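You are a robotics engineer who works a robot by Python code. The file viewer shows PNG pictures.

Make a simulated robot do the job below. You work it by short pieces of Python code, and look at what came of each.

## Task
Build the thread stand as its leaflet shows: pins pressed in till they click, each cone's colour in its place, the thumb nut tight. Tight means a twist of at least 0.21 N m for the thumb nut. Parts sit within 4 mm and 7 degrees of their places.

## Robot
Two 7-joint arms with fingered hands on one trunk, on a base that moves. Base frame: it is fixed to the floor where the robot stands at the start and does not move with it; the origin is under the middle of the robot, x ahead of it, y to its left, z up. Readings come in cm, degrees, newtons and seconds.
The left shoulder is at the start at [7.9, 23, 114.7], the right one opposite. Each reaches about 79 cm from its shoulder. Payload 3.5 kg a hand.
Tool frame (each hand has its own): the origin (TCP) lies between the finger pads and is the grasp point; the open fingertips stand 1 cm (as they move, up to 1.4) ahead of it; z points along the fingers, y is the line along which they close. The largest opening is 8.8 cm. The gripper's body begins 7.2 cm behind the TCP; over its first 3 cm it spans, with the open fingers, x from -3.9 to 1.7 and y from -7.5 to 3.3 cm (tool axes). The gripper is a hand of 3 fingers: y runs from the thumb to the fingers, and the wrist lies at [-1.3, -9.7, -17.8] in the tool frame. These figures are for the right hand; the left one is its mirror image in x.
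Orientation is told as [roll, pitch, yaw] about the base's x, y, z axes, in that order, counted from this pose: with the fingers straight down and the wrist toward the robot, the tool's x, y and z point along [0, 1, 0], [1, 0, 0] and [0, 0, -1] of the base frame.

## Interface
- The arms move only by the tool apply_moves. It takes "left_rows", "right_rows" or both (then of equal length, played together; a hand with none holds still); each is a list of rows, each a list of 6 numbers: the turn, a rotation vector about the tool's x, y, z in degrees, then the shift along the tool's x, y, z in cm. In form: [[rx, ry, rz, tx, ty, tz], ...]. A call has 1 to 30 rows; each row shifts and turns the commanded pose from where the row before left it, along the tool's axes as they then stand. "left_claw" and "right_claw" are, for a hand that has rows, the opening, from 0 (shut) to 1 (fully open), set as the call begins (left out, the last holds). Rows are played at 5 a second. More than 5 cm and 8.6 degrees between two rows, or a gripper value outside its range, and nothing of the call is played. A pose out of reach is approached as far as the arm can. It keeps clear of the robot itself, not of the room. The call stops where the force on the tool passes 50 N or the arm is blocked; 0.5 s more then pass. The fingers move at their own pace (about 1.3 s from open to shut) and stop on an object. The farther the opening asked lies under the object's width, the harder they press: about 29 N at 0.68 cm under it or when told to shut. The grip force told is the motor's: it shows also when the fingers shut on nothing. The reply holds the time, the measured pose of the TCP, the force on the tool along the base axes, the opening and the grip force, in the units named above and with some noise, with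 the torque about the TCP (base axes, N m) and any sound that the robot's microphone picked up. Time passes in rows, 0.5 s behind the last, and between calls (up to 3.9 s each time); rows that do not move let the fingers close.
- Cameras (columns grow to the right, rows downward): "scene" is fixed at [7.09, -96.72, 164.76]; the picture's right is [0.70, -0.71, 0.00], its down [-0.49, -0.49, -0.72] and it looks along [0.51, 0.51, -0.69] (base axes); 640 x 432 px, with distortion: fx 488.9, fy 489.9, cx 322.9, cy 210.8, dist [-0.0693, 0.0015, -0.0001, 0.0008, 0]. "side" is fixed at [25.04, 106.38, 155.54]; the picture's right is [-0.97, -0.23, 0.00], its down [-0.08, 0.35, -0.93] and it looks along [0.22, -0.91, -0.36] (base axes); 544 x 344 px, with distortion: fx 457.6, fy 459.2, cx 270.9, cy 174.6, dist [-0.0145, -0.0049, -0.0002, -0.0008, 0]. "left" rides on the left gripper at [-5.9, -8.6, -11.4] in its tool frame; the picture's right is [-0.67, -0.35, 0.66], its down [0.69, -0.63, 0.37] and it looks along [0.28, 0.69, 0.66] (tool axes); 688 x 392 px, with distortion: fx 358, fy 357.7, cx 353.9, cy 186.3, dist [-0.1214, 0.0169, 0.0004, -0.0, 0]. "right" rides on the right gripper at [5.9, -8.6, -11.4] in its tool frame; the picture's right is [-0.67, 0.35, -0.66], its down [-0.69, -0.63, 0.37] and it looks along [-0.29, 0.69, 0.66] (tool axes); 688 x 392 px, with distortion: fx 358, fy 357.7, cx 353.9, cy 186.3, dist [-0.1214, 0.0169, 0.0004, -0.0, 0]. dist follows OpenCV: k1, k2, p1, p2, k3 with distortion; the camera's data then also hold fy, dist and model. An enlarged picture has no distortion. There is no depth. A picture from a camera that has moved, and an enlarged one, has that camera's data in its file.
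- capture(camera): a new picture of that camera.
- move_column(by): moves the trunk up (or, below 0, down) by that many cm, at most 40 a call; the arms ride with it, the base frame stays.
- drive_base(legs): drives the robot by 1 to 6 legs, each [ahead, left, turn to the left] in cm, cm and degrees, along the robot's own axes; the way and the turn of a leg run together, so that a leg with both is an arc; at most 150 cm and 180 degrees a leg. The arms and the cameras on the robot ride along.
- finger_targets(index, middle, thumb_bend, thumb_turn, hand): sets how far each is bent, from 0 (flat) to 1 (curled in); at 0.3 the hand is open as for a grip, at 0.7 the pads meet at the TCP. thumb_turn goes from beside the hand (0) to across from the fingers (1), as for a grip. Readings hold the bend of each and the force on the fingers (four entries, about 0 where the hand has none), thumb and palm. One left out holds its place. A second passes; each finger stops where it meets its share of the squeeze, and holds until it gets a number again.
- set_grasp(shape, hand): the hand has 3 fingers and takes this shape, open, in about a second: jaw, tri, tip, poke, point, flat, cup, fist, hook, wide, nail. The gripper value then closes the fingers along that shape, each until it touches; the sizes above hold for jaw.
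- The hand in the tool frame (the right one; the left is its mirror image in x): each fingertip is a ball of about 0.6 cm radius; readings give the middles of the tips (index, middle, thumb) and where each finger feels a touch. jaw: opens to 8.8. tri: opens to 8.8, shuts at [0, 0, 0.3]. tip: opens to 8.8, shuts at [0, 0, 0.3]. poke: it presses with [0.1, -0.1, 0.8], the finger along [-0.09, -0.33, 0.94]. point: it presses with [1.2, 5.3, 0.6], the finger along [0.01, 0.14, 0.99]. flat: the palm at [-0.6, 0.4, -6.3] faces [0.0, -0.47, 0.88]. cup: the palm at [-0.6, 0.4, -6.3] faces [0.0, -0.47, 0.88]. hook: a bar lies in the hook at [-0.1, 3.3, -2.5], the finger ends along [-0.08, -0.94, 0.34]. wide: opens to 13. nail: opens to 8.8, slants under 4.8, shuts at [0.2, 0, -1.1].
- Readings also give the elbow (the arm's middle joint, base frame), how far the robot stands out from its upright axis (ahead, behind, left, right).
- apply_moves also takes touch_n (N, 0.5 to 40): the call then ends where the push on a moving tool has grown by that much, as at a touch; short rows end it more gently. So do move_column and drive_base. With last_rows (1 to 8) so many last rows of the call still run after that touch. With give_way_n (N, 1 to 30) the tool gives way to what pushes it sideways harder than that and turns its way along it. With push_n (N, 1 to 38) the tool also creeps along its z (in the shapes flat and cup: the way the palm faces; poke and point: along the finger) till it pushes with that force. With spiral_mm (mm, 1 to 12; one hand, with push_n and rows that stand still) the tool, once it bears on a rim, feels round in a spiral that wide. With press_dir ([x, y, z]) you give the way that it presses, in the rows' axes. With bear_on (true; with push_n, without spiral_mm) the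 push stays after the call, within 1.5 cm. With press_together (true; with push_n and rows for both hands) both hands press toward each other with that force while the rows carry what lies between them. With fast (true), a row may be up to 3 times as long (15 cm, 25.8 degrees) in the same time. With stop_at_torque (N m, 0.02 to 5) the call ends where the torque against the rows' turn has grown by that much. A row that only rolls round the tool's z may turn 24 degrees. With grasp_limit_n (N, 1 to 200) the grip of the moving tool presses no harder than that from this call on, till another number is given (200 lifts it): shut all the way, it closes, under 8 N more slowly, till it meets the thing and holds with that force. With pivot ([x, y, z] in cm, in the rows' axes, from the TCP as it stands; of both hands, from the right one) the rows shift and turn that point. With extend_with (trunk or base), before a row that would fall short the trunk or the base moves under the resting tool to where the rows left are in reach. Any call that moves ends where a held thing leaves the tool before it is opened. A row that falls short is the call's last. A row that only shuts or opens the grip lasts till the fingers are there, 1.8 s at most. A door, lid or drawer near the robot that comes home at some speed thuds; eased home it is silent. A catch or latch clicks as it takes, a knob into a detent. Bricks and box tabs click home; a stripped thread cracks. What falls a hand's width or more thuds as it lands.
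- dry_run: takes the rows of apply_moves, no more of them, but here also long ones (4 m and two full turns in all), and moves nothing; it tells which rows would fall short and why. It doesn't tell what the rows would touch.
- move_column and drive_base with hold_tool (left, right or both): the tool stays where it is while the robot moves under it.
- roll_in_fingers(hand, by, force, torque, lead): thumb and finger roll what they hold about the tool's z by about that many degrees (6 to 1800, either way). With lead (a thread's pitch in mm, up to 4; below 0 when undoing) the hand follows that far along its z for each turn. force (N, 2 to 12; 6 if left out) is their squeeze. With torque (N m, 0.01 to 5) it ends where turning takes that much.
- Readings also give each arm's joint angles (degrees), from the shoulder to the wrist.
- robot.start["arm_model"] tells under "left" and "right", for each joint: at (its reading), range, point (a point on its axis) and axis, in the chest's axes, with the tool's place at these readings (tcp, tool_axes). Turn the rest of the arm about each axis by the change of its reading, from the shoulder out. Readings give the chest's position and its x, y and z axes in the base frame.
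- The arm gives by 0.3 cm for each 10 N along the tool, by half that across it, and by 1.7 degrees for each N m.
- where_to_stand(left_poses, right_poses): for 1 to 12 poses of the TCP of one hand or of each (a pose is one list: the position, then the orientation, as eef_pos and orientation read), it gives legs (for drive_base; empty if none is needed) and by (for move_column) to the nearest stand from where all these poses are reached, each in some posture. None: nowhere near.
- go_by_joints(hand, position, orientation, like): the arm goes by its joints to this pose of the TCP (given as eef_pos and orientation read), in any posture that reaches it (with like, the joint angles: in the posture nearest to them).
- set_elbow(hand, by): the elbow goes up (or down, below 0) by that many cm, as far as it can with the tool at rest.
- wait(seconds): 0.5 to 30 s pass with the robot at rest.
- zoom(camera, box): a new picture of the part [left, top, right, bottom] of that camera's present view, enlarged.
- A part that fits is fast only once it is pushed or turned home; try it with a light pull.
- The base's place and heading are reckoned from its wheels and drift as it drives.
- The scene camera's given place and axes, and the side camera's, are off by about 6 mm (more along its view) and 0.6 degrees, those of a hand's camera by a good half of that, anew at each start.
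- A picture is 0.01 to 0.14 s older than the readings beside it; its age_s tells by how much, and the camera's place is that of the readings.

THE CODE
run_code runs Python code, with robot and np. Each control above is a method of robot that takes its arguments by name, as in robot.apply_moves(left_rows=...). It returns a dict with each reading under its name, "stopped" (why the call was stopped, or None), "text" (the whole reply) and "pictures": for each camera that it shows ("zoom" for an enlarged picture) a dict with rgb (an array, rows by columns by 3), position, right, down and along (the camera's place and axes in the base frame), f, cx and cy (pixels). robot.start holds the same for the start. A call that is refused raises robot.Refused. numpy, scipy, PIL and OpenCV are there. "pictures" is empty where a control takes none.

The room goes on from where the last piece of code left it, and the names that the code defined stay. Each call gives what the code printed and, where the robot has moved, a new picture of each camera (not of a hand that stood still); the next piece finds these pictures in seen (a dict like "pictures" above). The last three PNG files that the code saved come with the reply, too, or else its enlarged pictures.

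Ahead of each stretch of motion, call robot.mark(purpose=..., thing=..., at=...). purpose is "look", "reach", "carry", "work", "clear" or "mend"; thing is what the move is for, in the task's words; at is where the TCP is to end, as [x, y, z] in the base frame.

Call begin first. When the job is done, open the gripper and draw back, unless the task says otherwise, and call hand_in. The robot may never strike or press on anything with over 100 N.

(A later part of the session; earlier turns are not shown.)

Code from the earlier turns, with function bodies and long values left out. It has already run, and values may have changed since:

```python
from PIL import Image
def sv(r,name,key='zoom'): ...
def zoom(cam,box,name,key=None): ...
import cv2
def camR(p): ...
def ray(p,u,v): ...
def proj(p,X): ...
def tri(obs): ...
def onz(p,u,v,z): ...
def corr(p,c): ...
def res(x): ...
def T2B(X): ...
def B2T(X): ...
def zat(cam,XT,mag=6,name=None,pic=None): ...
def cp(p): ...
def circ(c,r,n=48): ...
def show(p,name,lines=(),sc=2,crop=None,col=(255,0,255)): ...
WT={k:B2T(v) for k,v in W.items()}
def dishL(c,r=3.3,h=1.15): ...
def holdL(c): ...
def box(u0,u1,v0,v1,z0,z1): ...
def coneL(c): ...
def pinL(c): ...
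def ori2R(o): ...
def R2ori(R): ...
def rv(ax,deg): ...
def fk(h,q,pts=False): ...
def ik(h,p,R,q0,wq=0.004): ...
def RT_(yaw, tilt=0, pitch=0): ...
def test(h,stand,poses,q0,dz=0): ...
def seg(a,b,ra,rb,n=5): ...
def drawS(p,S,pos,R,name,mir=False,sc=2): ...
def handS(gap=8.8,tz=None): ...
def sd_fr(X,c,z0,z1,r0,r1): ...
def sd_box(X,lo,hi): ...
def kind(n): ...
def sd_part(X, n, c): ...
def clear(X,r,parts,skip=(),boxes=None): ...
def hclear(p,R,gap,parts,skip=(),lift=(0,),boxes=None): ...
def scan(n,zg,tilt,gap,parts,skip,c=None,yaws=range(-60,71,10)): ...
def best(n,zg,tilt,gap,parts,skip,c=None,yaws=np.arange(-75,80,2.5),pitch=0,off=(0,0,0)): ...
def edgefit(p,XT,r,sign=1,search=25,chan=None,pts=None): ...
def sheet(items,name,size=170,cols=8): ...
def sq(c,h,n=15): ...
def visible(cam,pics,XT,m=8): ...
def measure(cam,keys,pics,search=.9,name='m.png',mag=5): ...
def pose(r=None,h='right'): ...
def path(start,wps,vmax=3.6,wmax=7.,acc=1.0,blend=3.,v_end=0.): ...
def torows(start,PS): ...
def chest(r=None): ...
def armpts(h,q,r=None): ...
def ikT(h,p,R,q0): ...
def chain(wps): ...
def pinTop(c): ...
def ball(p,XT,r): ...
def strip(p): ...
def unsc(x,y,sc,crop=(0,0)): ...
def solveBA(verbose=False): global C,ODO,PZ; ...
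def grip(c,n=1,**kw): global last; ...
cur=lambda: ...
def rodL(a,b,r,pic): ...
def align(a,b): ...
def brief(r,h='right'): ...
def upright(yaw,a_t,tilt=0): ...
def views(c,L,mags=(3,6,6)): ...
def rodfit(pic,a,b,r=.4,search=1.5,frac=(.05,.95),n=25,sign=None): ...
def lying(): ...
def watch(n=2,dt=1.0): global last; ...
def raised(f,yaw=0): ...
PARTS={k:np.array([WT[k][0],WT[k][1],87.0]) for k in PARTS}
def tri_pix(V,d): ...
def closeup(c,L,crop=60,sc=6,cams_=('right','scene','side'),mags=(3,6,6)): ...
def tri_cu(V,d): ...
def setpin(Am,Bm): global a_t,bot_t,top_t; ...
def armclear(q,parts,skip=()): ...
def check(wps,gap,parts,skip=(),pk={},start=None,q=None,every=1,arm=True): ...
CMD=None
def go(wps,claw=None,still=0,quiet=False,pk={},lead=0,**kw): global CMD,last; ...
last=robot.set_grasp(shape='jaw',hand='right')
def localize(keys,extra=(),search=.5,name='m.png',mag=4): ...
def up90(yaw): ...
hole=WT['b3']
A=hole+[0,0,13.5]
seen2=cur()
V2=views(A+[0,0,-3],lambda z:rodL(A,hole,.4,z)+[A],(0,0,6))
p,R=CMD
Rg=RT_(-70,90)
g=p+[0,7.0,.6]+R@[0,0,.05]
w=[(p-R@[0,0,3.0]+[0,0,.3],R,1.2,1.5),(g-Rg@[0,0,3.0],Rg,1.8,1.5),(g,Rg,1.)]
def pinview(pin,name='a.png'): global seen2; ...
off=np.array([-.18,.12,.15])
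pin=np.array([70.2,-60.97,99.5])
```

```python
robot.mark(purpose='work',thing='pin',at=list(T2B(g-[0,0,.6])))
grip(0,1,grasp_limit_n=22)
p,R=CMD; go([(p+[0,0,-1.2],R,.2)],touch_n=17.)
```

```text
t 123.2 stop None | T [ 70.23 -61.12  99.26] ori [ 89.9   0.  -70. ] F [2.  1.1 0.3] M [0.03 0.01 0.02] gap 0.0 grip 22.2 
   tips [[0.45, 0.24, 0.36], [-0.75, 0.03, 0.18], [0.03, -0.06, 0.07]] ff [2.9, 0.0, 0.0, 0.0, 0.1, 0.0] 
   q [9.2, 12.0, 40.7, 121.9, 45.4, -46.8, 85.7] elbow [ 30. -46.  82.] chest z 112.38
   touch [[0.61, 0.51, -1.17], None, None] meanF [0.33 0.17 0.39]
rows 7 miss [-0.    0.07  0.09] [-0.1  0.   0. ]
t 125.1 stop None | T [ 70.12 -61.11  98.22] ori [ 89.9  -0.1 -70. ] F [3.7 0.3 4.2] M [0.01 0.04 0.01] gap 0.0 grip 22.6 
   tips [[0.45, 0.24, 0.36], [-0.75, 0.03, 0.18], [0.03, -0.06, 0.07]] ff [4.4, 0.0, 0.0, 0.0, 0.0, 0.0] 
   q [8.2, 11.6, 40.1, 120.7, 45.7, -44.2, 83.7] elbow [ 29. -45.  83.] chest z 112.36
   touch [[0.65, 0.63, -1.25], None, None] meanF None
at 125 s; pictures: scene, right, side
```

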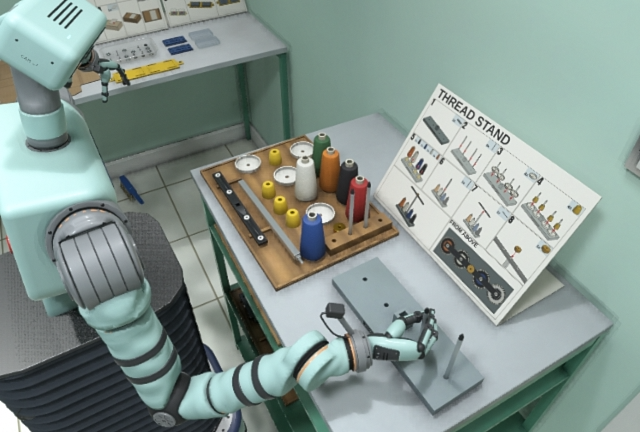

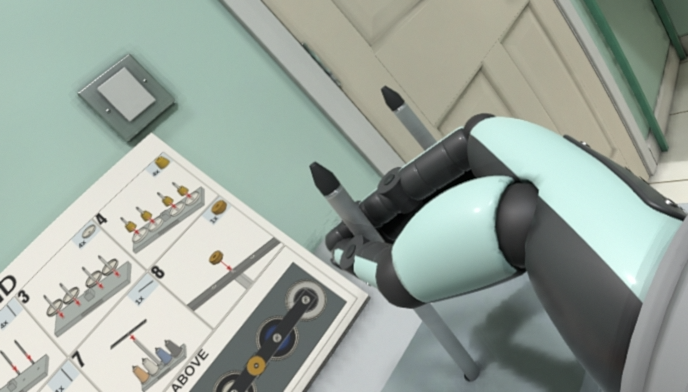

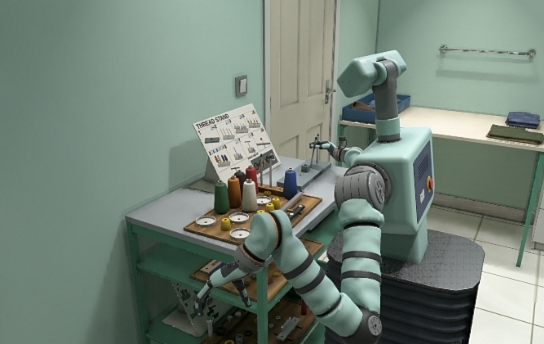

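```python
robot.mark(purpose='mend',thing='pin',at=list(T2B(g-[0,0,.6])))
grip(.23)
pinview(pin+[-.3,0,-.6])
V2=views(pin+[0,0,-3],lambda z:rodL(WT['b2'],WT['b2']+[0,0,14],.4,z),(0,6,6))
```

```text
t 127.7 stop None | T [ 70.44 -61.19  98.12] ori [ 89.9  -0.1 -70. ] F [-0.8  0.2  0.2] M [ 0.02 -0.    0.01] gap 2.03 grip 0.0 
   tips [[0.54, 1.67, 0.29], [-0.89, 1.63, 0.37], [-0.07, -1.61, 0.21]] ff [0.0, 0.1, 0.0, 0.0, 0.0, 0.0] 
   q [8.5, 11.5, 40.1, 120.6, 45.4, -44.2, 83.8] elbow [ 29. -45.  83.] chest z 112.3
   touch None meanF [0.34 0.02 0.57]
pin in tool [ 0.63 -0.22 -0.3 ]
at 128 s; pictures: scene, right, side, a.png, b.png, c.png
```

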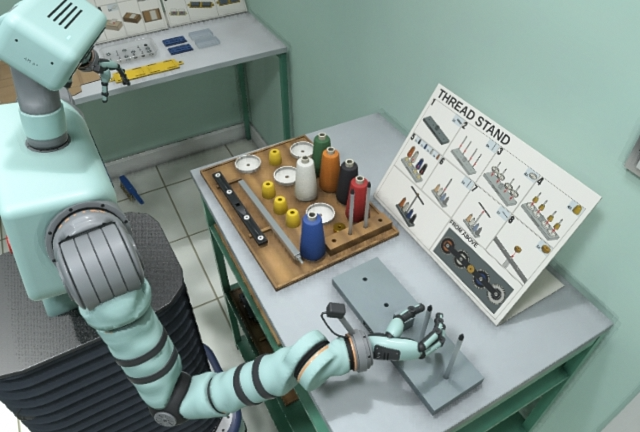

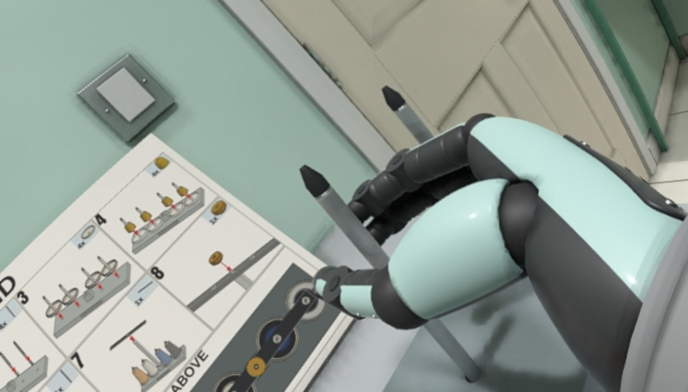

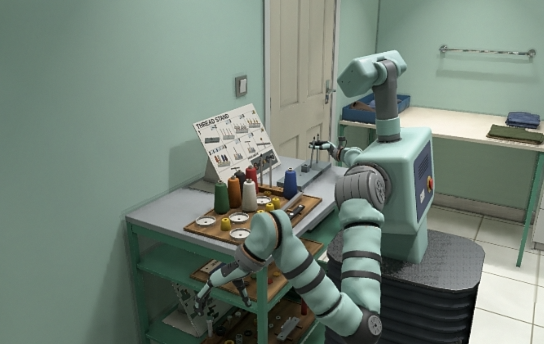

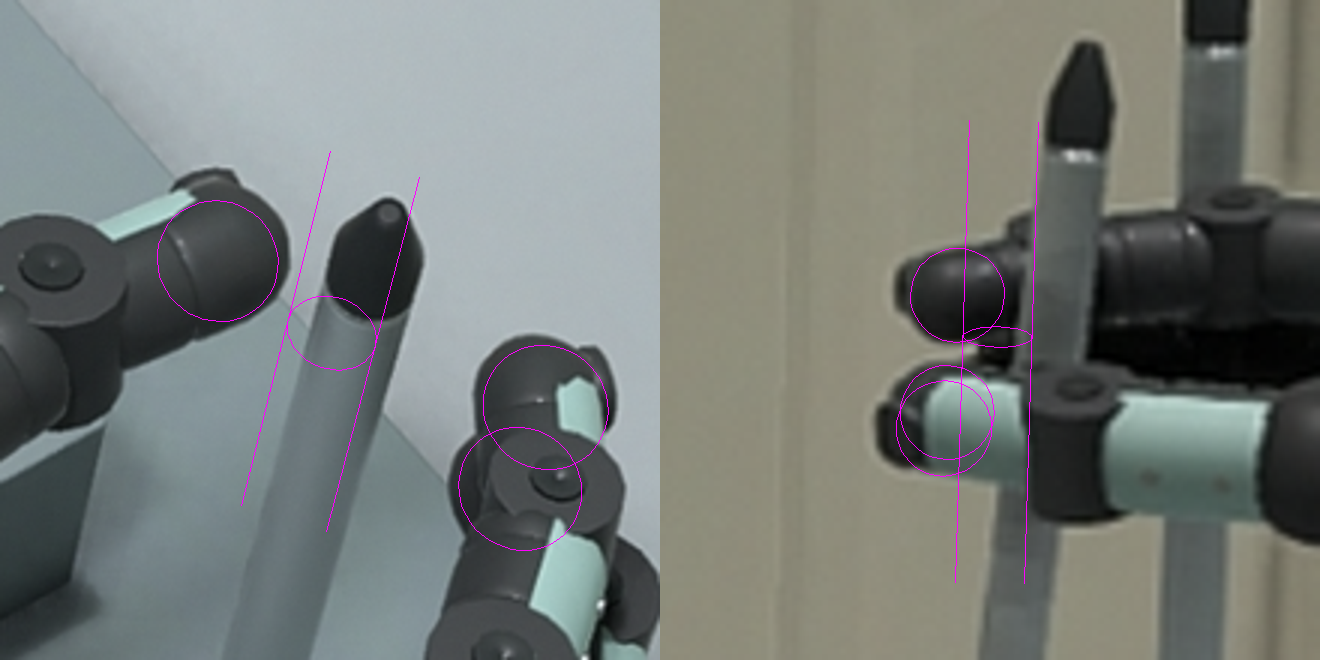

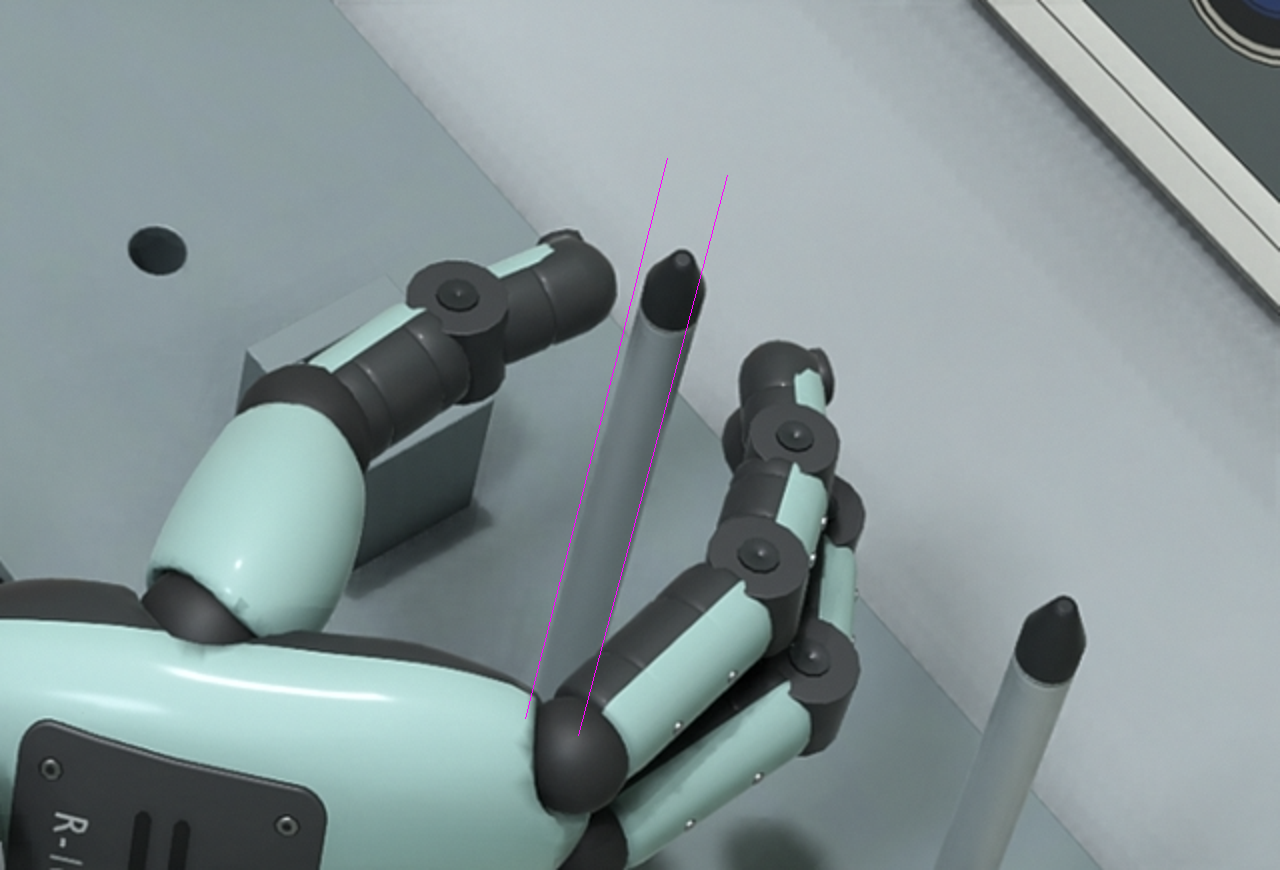

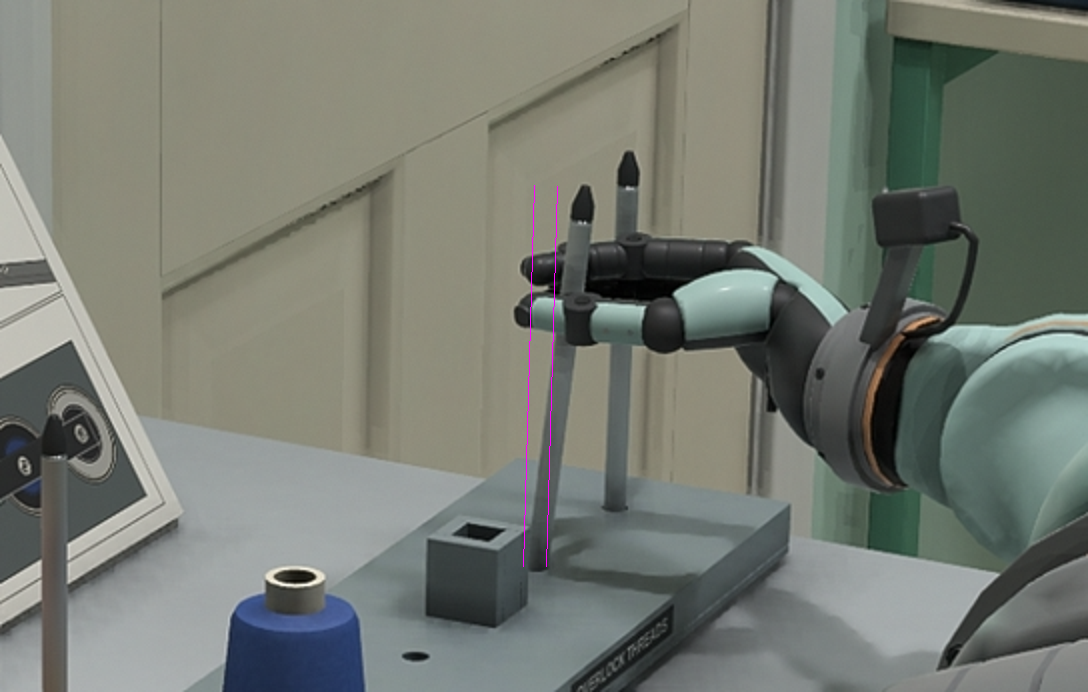

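```python
Am=tri_pix(V2,dict(scene=(683,259),side=(585,187))); print('b3 top',tri_pix(V2,dict(scene=(1066,605),side=(629,153))))
hole=WT['b2']; ax=(Am-hole)/np.linalg.norm(Am-hole); pin=hole+ax*(98.6-hole[2])/ax[2]; print(pin,ax)
p,R=pose(); off=np.array([-.15,.14,.15]); Rn=align(R[:,0],ax)@R; d=pin-Rn@[0,.03,.3]-(p+off); print(d)
go([(CMD[0]+d,Rn)],pk=dict(vmax=.6,wmax=1.8,acc=.4),still=1)
pinview(pin)
```

```text
tri [ 69.22 -61.8  102.27] [0. 0.]
  tri [ 70.24 -68.11 101.8 ] [0.01 0.01]
b3 top [ 70.24 -68.11 101.8 ]
[ 69.49 -61.54  98.6 ] [-0.07 -0.07  0.99]
[-1.08 -0.56  0.3 ]
rows 5 miss [-0.09 -0.13  0.03] [-0.  -0.  -0.1]
t 128.7 stop None | T [ 68.95 -61.86  98.48] ori [ 95.4   2.3 -70. ] F [ 0.2  0.6 -0.7] M [ 0.01 -0.02  0.02] gap 2.06 grip 0.1 
   tips [[0.54, 1.67, 0.29], [-0.89, 1.63, 0.37], [-0.02, -1.65, 0.24]] ff [0.1, 0.0, 0.0, 0.1, 0.0, 0.1] 
   q [4.4, 12.9, 39.1, 120.2, 46.8, -36.8, 86.6] elbow [ 27. -46.  83.] chest z 112.29
   touch None meanF None
pin in tool [-0.09  0.07  0.71]
at 129 s; pictures: scene, right, side, a.png
```

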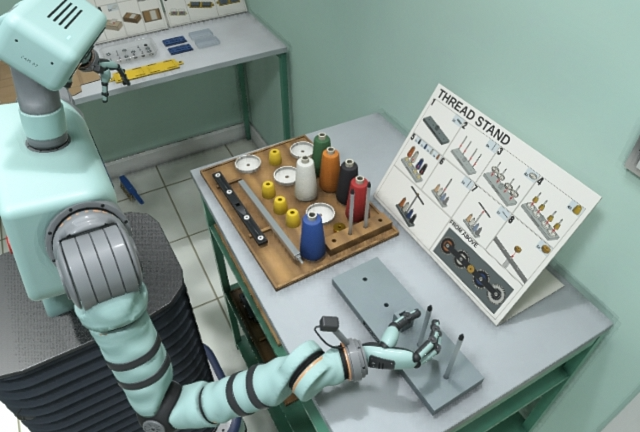

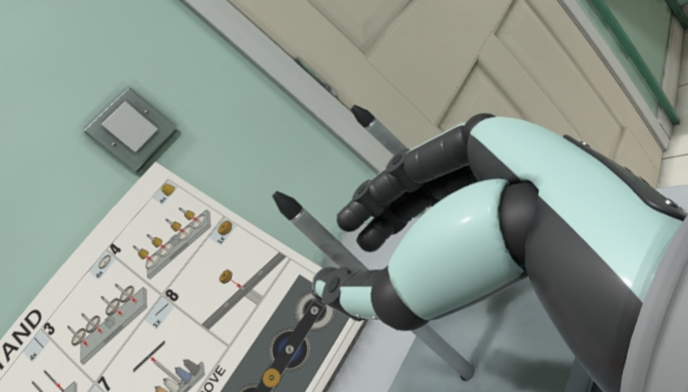

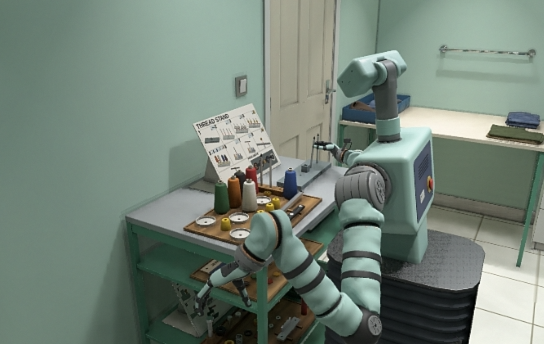

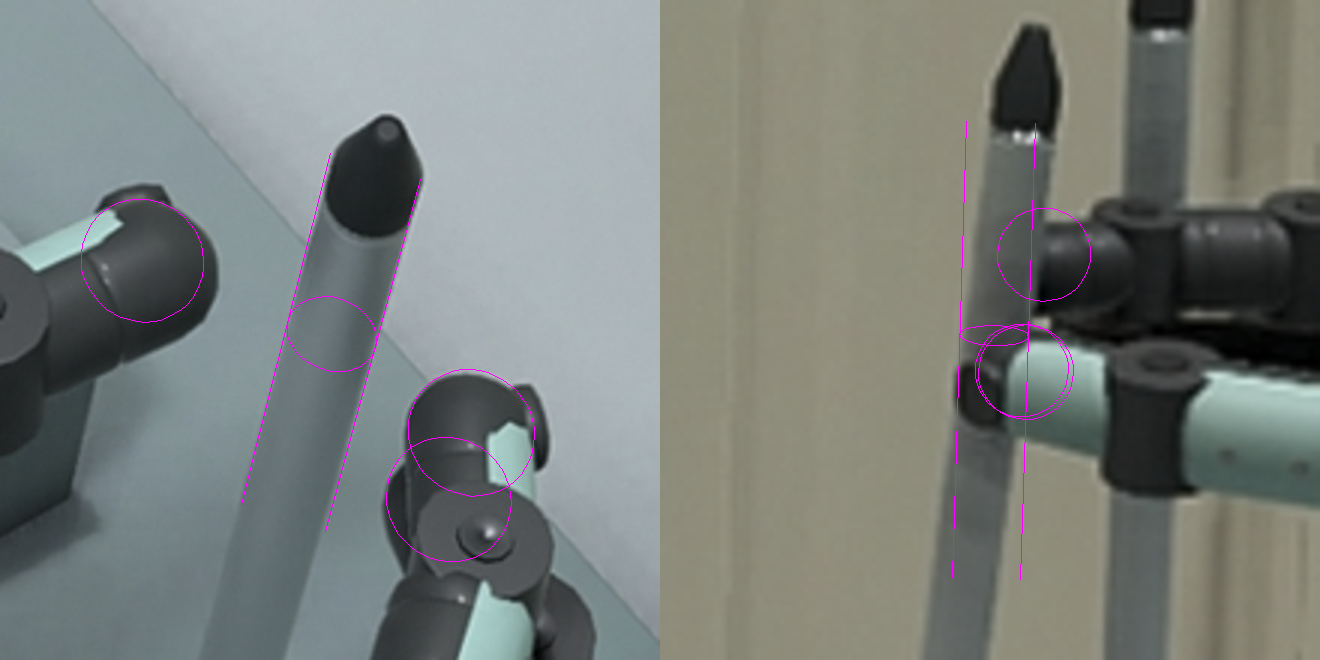

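```python
go([(CMD[0]+CMD[1]@[0,.02,.3],CMD[1])],pk=dict(vmax=.3,acc=.4),still=1,quiet=True)
pinview(pin)
```

```text
rows 3 miss [-0.18 -0.1  -0.12] [-0.  -0.  -0.1]
pin in tool [0.03 0.08 0.53]
at 129 s; pictures: scene, side, a.png
```

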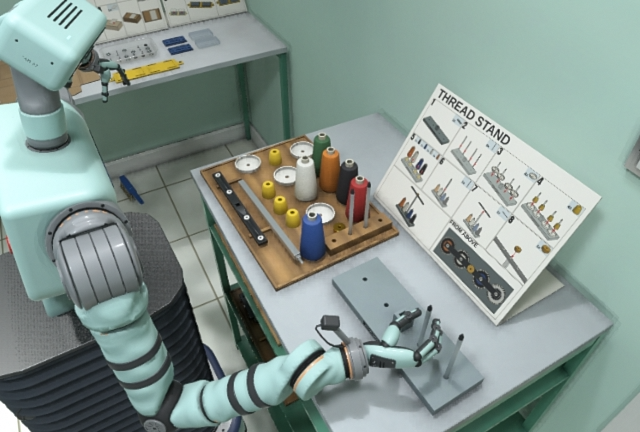

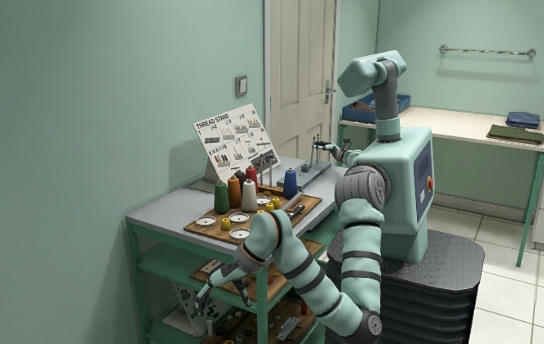

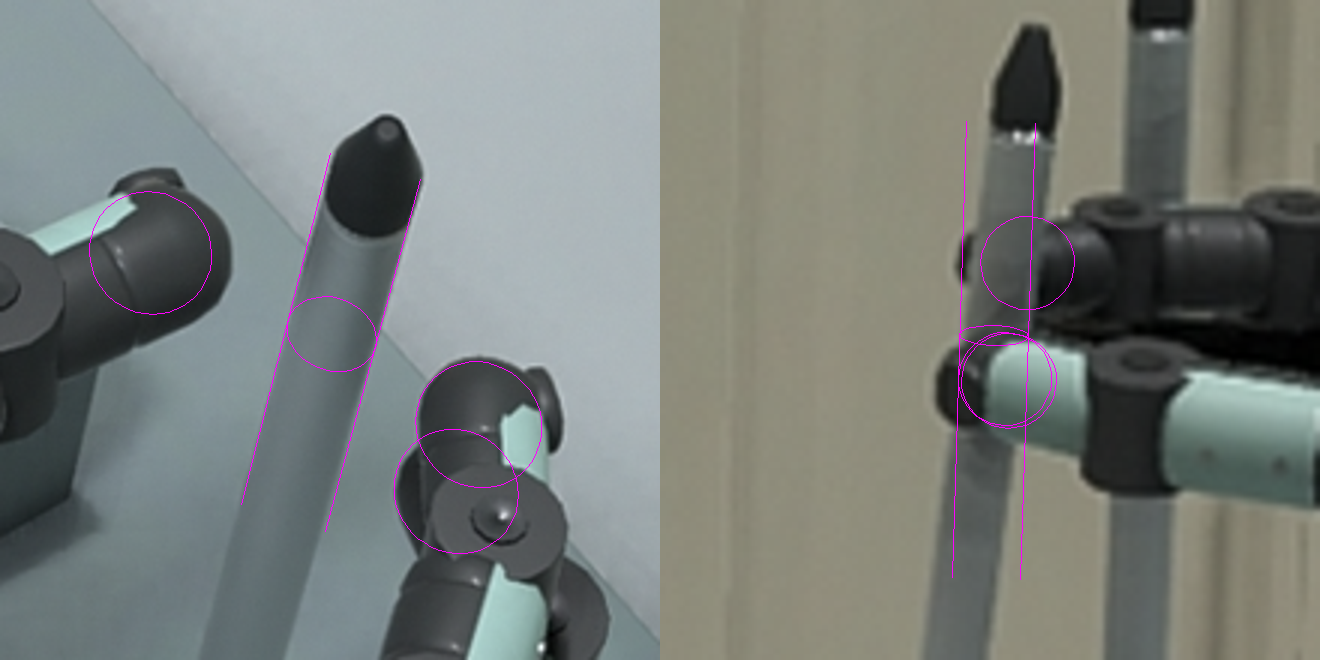

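```python
grip(0,1,grasp_limit_n=22)
def held3(r=None):
    r=r or last; f=r['right_finger forces']; return f[0]>3 and f[1]>1.5 and f[4]>6
if held3():
    robot.mark(purpose='work',thing='pin',at=list(T2B(hole+[0,0,9.6])))
    p,R=CMD; Ru=align(ax,[0,0,1]); piv=hole-[0,0,.4]-off; p2=piv+Ru@(p-piv)
    go([(p2,Ru@R,.5,.2),(p2+[0,0,-1.1],Ru@R,.2)],pk=dict(vmax=.6,wmax=1.8,acc=.4),touch_n=17.)
```

```text
t 130.9 stop None | T [ 69.11 -61.78  98.37] ori [ 95.4   2.3 -70. ] F [-0.3 -0.2 -0.3] M [-0.    0.01 -0.01] gap 0.02 grip 22.3 
   tips [[0.55, 0.09, 0.25], [-0.85, 0.16, 0.13], [-0.06, -0.05, -0.08]] ff [0.0, 0.0, 0.1, 0.0, 0.0, 0.0] 
   q [4.8, 12.7, 39.0, 120.0, 46.5, -36.9, 86.6] elbow [ 27. -46.  83.] chest z 112.3
   touch None meanF [ 0.15 -0.17 -0.16]
at 131 s; pictures: scene, right, side
```

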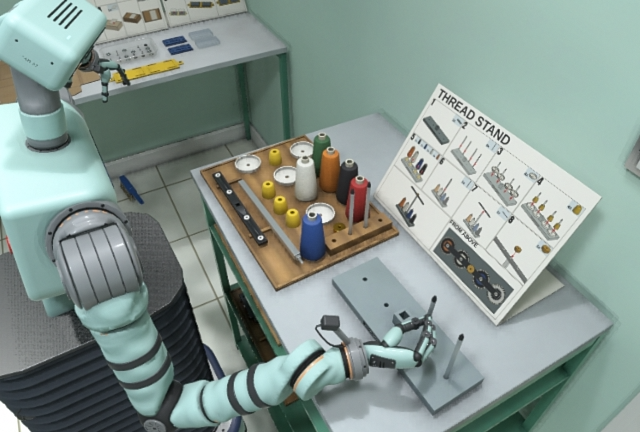

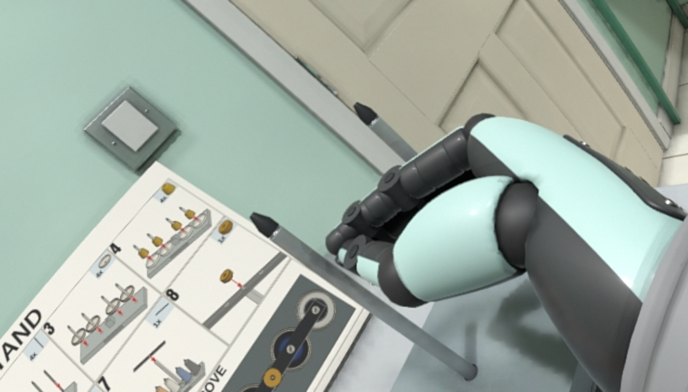

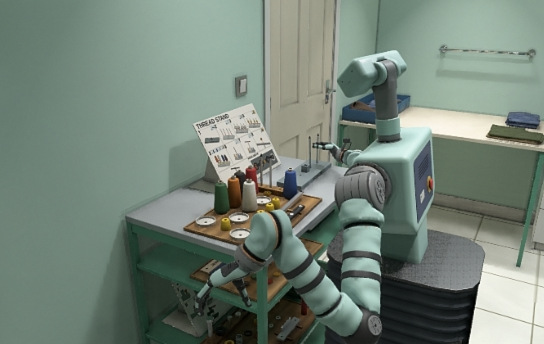

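```python
robot.mark(purpose='mend',thing='pin',at=list(T2B(hole+[0,0,9.6])))
seen2=cur(); V2=views(hole+[0,0,11],lambda z:rodL(hole,hole+[0,0,14],.4,z),(0,6,6))
```

```text
at 131 s; pictures: b.png, c.png
```

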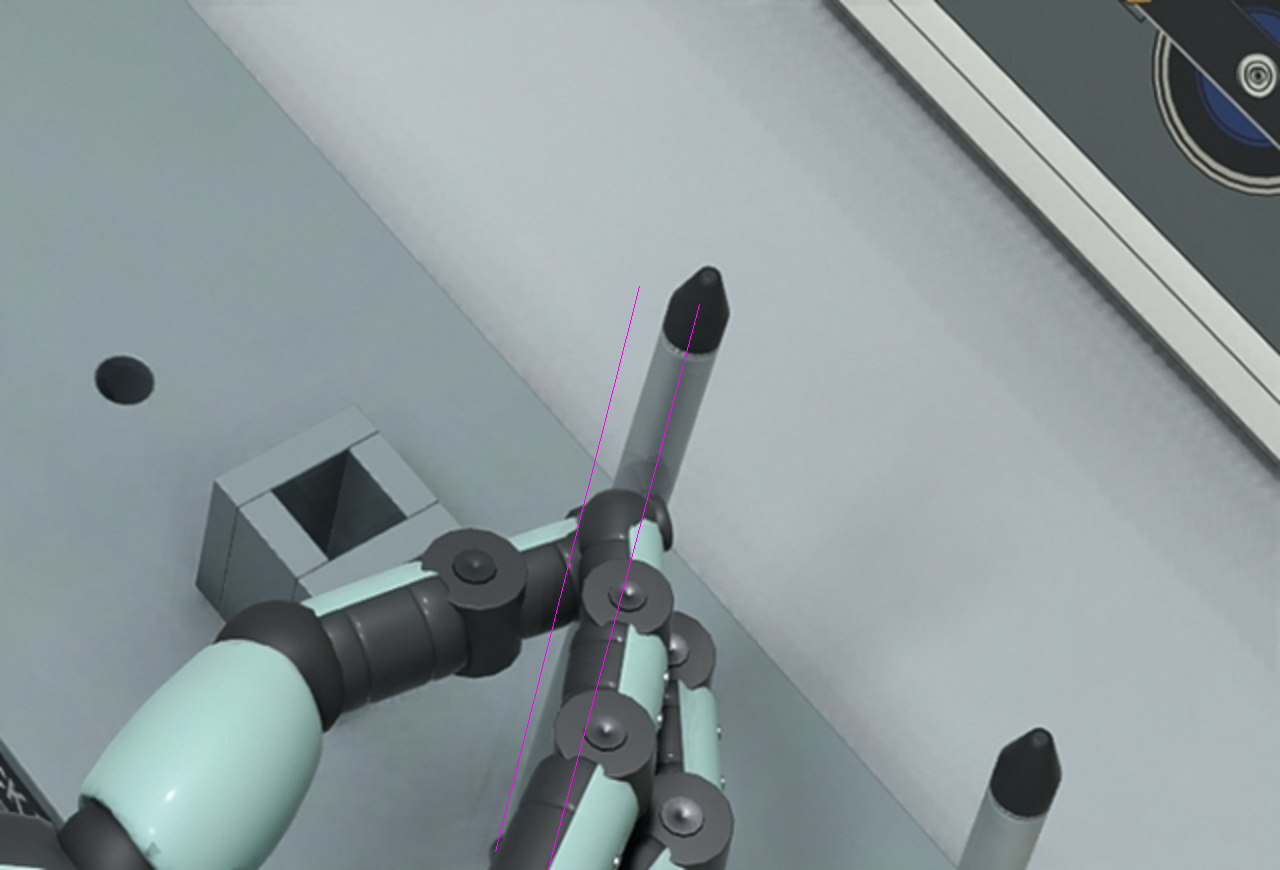

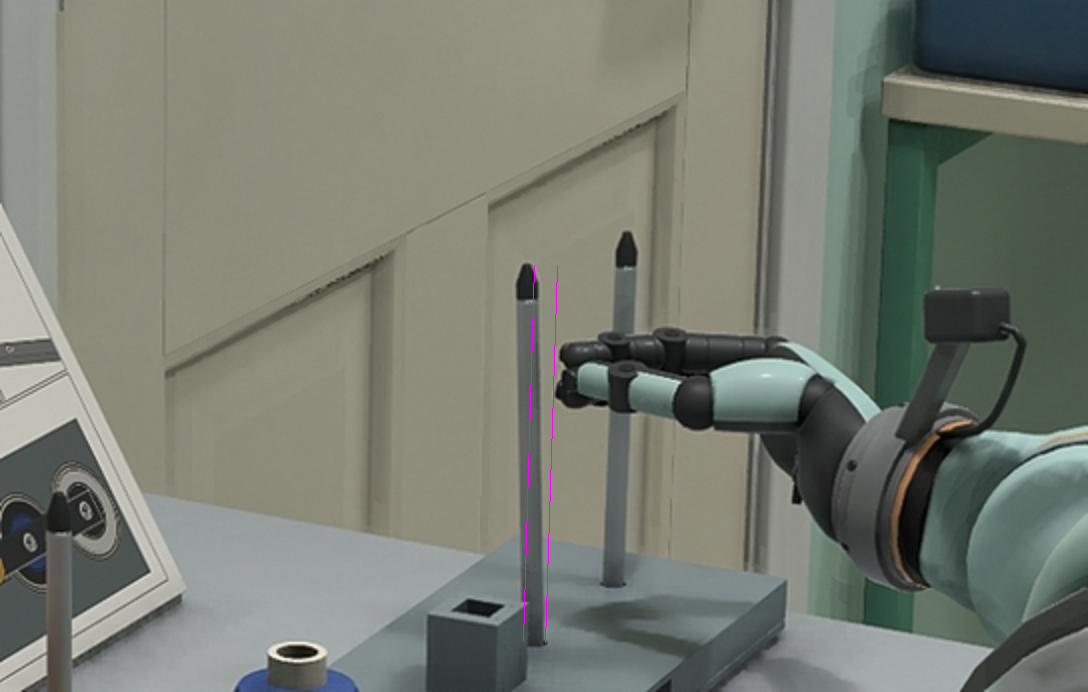

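```python
Am=tri_pix(V2,dict(scene=(709,276),side=(528,265))); ax=(Am-hole)/np.linalg.norm(Am-hole); pin=hole+ax*(98.8-hole[2])/ax[2]; print(pin,ax)
p,R=pose(); Rn=align(RT_(-70,90)[:,0],ax)@RT_(-70,90); d=pin-Rn@[0,.03,.27]-(p+off); print(d,CMD[0]-p)
go([(CMD[0]+d,Rn)],claw=.21,lead=2,pk=dict(vmax=.6,wmax=2.,acc=.4),still=1)
pinview(pin)
```

```text
tri [ 70.94 -60.82 102.36] [0. 0.]
[ 70.77 -60.82  98.8 ] [ 0.05 -0.    1.  ]
[1.54 0.76 0.29] [0.14 0.08 0.09]
rows 8 miss [-0.05  0.01  0.01] [-0.1 -0.4 -0.1]
t 133.5 stop None | T [ 70.74 -60.94  98.76] ori [ 87.7   0.7 -70.2] F [-0.   0.1  0.2] M [0.01 0.02 0.04] gap 1.88 grip 0.0 
   tips [[0.52, 1.51, 0.28], [-0.92, 1.47, 0.26], [0.01, -1.58, 0.22]] ff [0.1, 0.0, 0.1, 0.0, 0.0, 0.0] 
   q [8.7, 14.1, 38.6, 121.7, 42.1, -48.3, 90.5] elbow [ 29. -47.  83.] chest z 112.29
   touch None meanF None
pin in tool [-0.1   0.09  0.16]
at 133 s; pictures: scene, right, side, a.png
```

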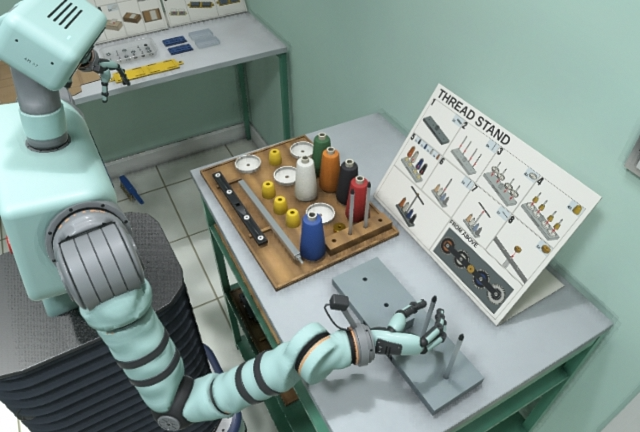

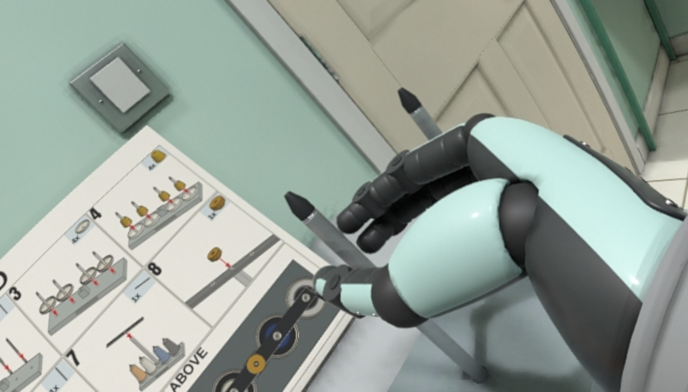

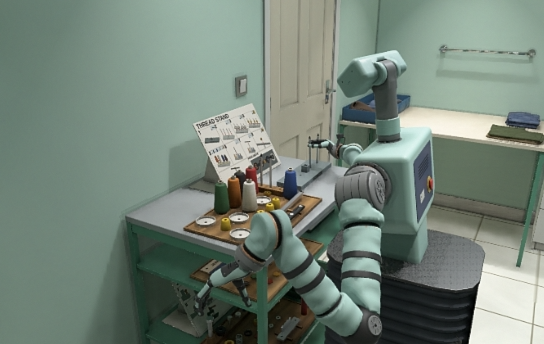

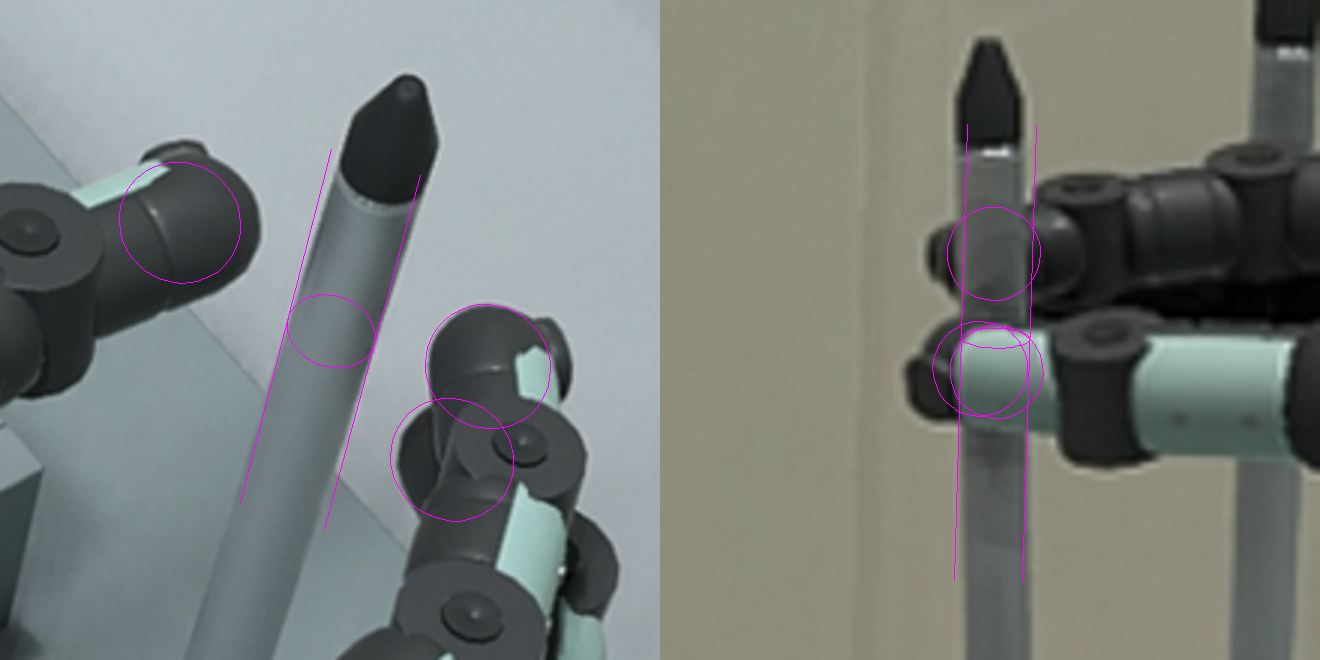

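```python
go([(CMD[0]+CMD[1]@[0,0,-.2],CMD[1])],pk=dict(vmax=.3,acc=.4),still=1,quiet=True)
pinview(pin,'b.png')
grip(0,1,grasp_limit_n=4)
pinview(pin,'c.png')
```

```text
rows 2 miss [ 0.02  0.   -0.02] [-0.1 -0.3 -0.1]
pin in tool [-0.08  0.06  0.3 ]
t 135.6 stop None | T [ 70.62 -60.99  98.73] ori [ 87.7   0.7 -70.2] F [0.5 0.2 0.4] M [ 0.03 -0.01  0.  ] gap 0.32 grip 4.6 
   tips [[0.52, 0.71, 0.32], [-1.02, 0.81, 0.29], [-0.01, -0.88, 0.26]] ff [3.3, 0.9, 0.0, 0.1, 4.2, 0.1] 
   q [8.4, 14.2, 38.7, 121.8, 42.4, -48.3, 90.5] elbow [ 29. -46.  83.] chest z 112.3
   touch [[0.54, 0.24, 0.45], [-1.04, 0.22, 0.23], [-0.02, -0.45, 0.27]] meanF [ 0.08  0.02 -0.1 ]
pin in tool [-0.07  0.08  0.29]
at 136 s; pictures: scene, right, side, b.png, c.png
```

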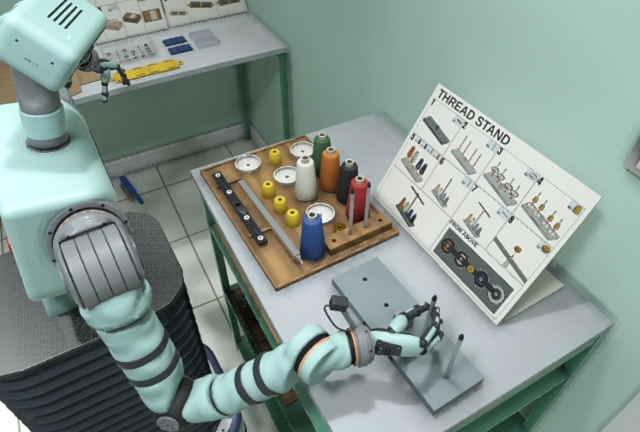

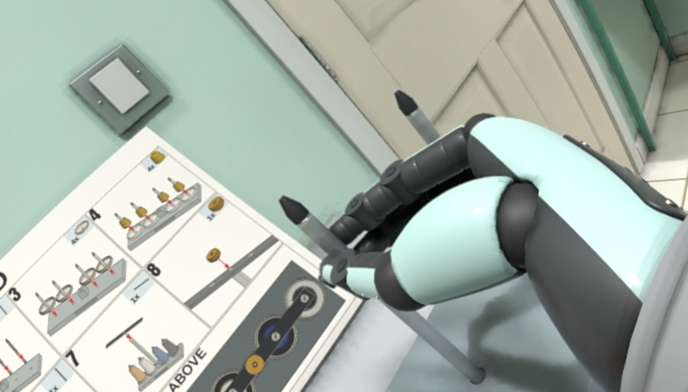

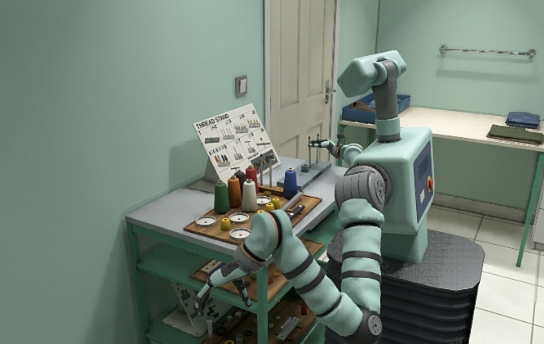

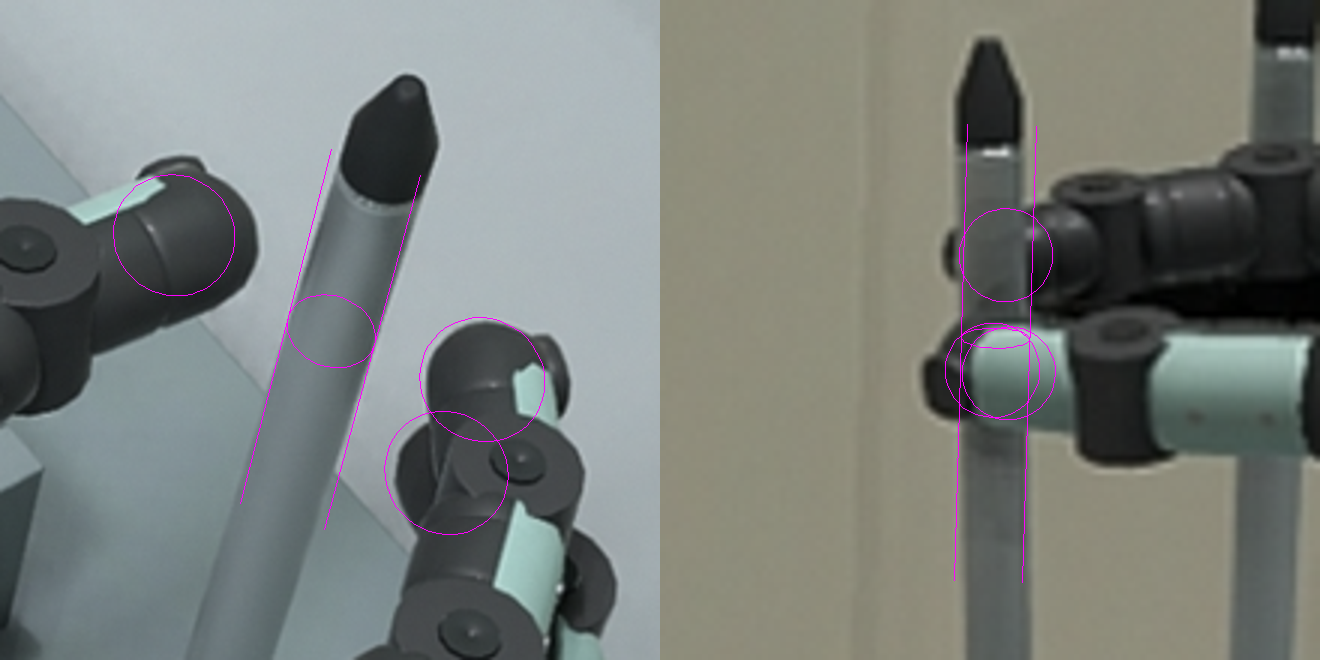

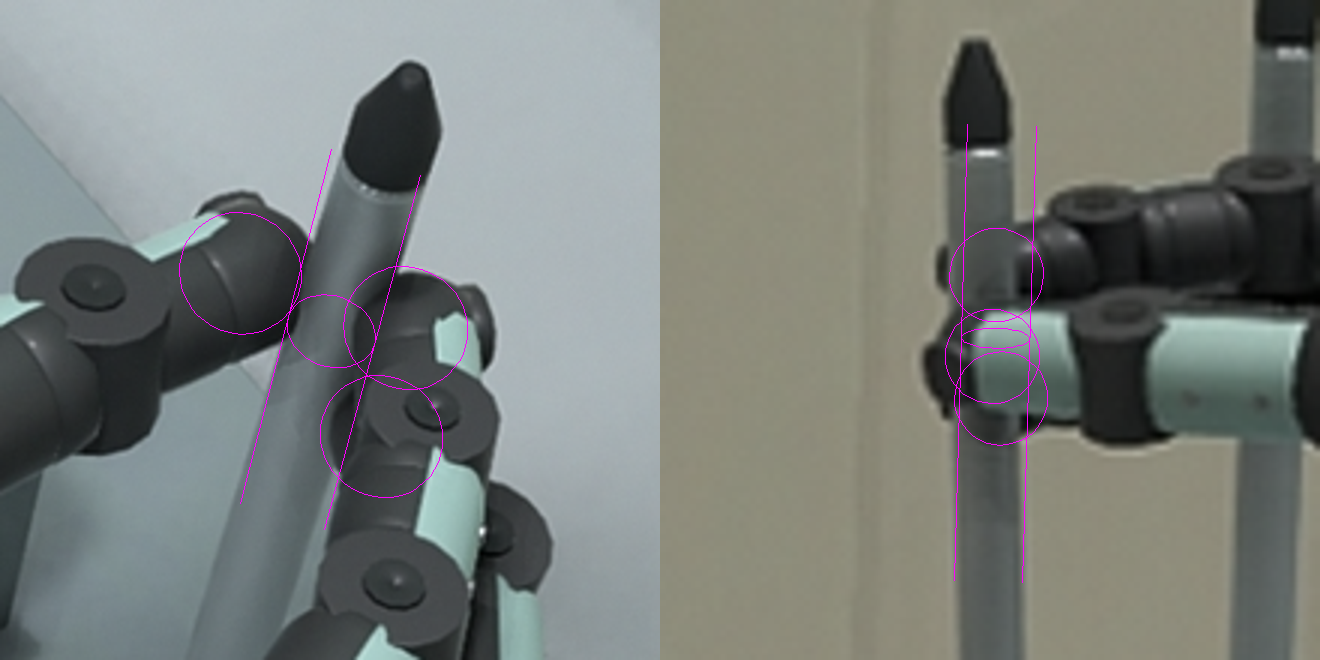

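```python
grip(0,2,grasp_limit_n=20)
if held3():
    robot.mark(purpose='work',thing='pin',at=list(T2B(hole+[0,0,9.6])))
    ax=np.array([.06,0,1.]); p,R=CMD; Ru=align(ax,[0,0,1]); piv=hole-[0,0,.4]-off; p2=piv+Ru@(p-piv)
    go([(p2,Ru@R,.5,.2),(p2+[0,0,-1.2],Ru@R,.2)],pk=dict(vmax=.6,wmax=1.8,acc=.4),touch_n=17.)
```

```text
t 136.5 stop None | T [ 70.63 -60.99  98.8 ] ori [ 87.7   0.7 -70.2] F [-2.4 -0.3  0.8] M [-0.02  0.    0.  ] gap 0.26 grip 17.6 
   tips [[0.6, 0.35, 0.2], [-0.89, 0.41, 0.11], [-0.13, -0.05, -0.07]] ff [0.0, 0.0, 0.1, 0.0, 0.0, 0.0] 
   q [8.4, 14.2, 38.7, 121.7, 42.4, -48.2, 90.5] elbow [ 29. -46.  83.] chest z 112.3
   touch None meanF [-0.08 -0.12  0.15]
at 136 s; pictures: scene, side
```

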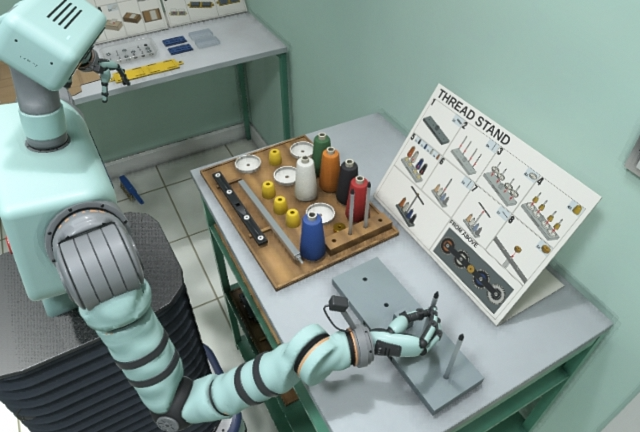

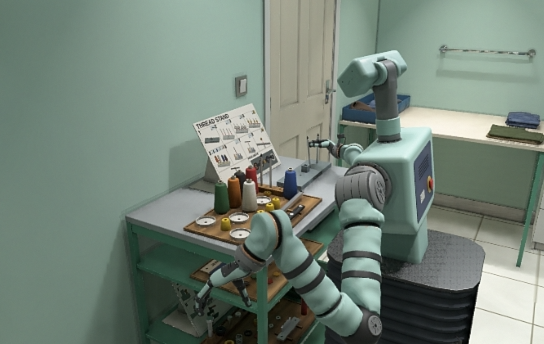

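```python
robot.mark(purpose='mend',thing='pin',at=list(T2B(hole+[0,0,9.6])))
def tipfit(X0,cams_=('scene','side'),search=2.0,name=None):
    """locate a pin's dark pointed tip by matching its silhouette in two fixed cameras"""
    ob=[]; ims=[]
    for cam in cams_:
        z=zat(cam,X0,6 if cam!='right' else 3,pic=seen2); q=cp(z); g=np.sqrt(np.asarray(z['rgb']).astype(float).mean(2)+4); X0=np.array(X0,float)
        pts=proj(q,T2B(np.vstack([circ(X0,.14,16),circ(X0-[0,0,.72],.39,16),circ(X0-[0,0,1.2],.39,16)]))); c=proj(q,T2B(X0)); s=q['f']/((T2B(X0)-q['position'])@q['along'])
        k=int(s*1.8); M=np.zeros((2*k*4,2*k*4),np.uint8); cv2.fillConvexPoly(M,cv2.convexHull(np.round((pts-c+k)*4+1.5).astype(np.int32)),1); 
        D=cv2.dilate(M,cv2.getStructuringElement(cv2.MORPH_ELLIPSE,(int(s*1.2)|1,)*2))-M; I=M-cv2.erode(M,cv2.getStructuringElement(cv2.MORPH_ELLIPSE,(int(s*1.6)|1,)*2))
        K=cv2.resize((D/D.sum()-I/I.sum()).astype(np.float32),(2*k,2*k),interpolation=cv2.INTER_AREA)*16
        Rm=cv2.filter2D(np.minimum(g,9.5).astype(np.float32),-1,K,anchor=(k,k),borderType=cv2.BORDER_REPLICATE); yy,xx=np.mgrid[:g.shape[0],:g.shape[1]]; Rm[np.hypot(xx-c[0],yy-c[1])>search*s]=-9
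        j,i=np.unravel_index(np.argmax(Rm),Rm.shape); par=lambda a,b,c_:np.clip(.5*(a-c_)/(a-2*b+c_-1e-9),-1,1); uv=np.array([i+par(*Rm[j,i-1:i+2]),j+par(*Rm[j-1:j+2,i])])
        ob.append((q,*uv)); ims.append((z,uv,np.repeat(cv2.convexHull((pts-c+uv).astype(np.float32))[:,0],3,0),cam))
    X,e=tri(ob); print('  tip',B2T(X),e)
    if name: sheet(ims,name,260)
    return B2T(X)
seen2=cur(); Am=tipfit(hole+[1.2,0,14],name='a.png'); tipfit(WT['b3']+[0,0,13.4],search=.6)
```

```text
tip [ 71.75 -60.36 102.32] [0.02 0.02]
  tip [ 70.26 -68.1  101.81] [0.02 0.02]
at 136 s; pictures: a.png
```

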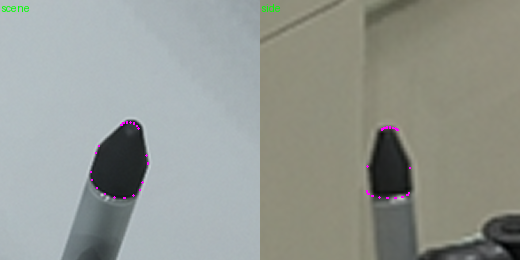

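```python
ax=(Am-hole)/np.linalg.norm(Am-hole); pin=hole+ax*(98.8-hole[2])/ax[2]; print(pin,ax)
p,R=pose(); Rn=align(RT_(-70,90)[:,0],ax)@RT_(-70,90); d=pin-Rn@[0,.03,.2]-(p+off); print(d,CMD[0]-p)
go([(CMD[0]+d,Rn)],claw=.21,lead=2,pk=dict(vmax=.5,wmax=2.,acc=.4),still=1)
pinview(pin)
```

```text
[ 71.37 -60.48  98.8 ] [0.11 0.03 0.99]
[ 0.7   0.33 -0.13] [-0.03 -0.02 -0.04]
rows 6 miss [-0.01 -0.07 -0.02] [0.  0.2 0.4]
t 138.2 stop None | T [ 71.28 -60.75  98.61] ori [ 83.4   0.4 -69.7] F [ 0.2 -0.3  0.2] M [0.   0.   0.01] gap 1.8 grip 0.0 
   tips [[0.53, 1.42, 0.41], [-0.92, 1.53, 0.38], [-0.04, -1.65, 0.23]] ff [0.1, 0.0, 0.1, 0.0, 0.1, 0.1] 
   q [9.7, 15.7, 38.0, 121.9, 41.6, -53.6, 92.1] elbow [ 30. -47.  83.] chest z 112.3
   touch None meanF None
pin in tool [ 0.07 -0.04  0.27]
at 138 s; pictures: scene, right, side, a.png
```

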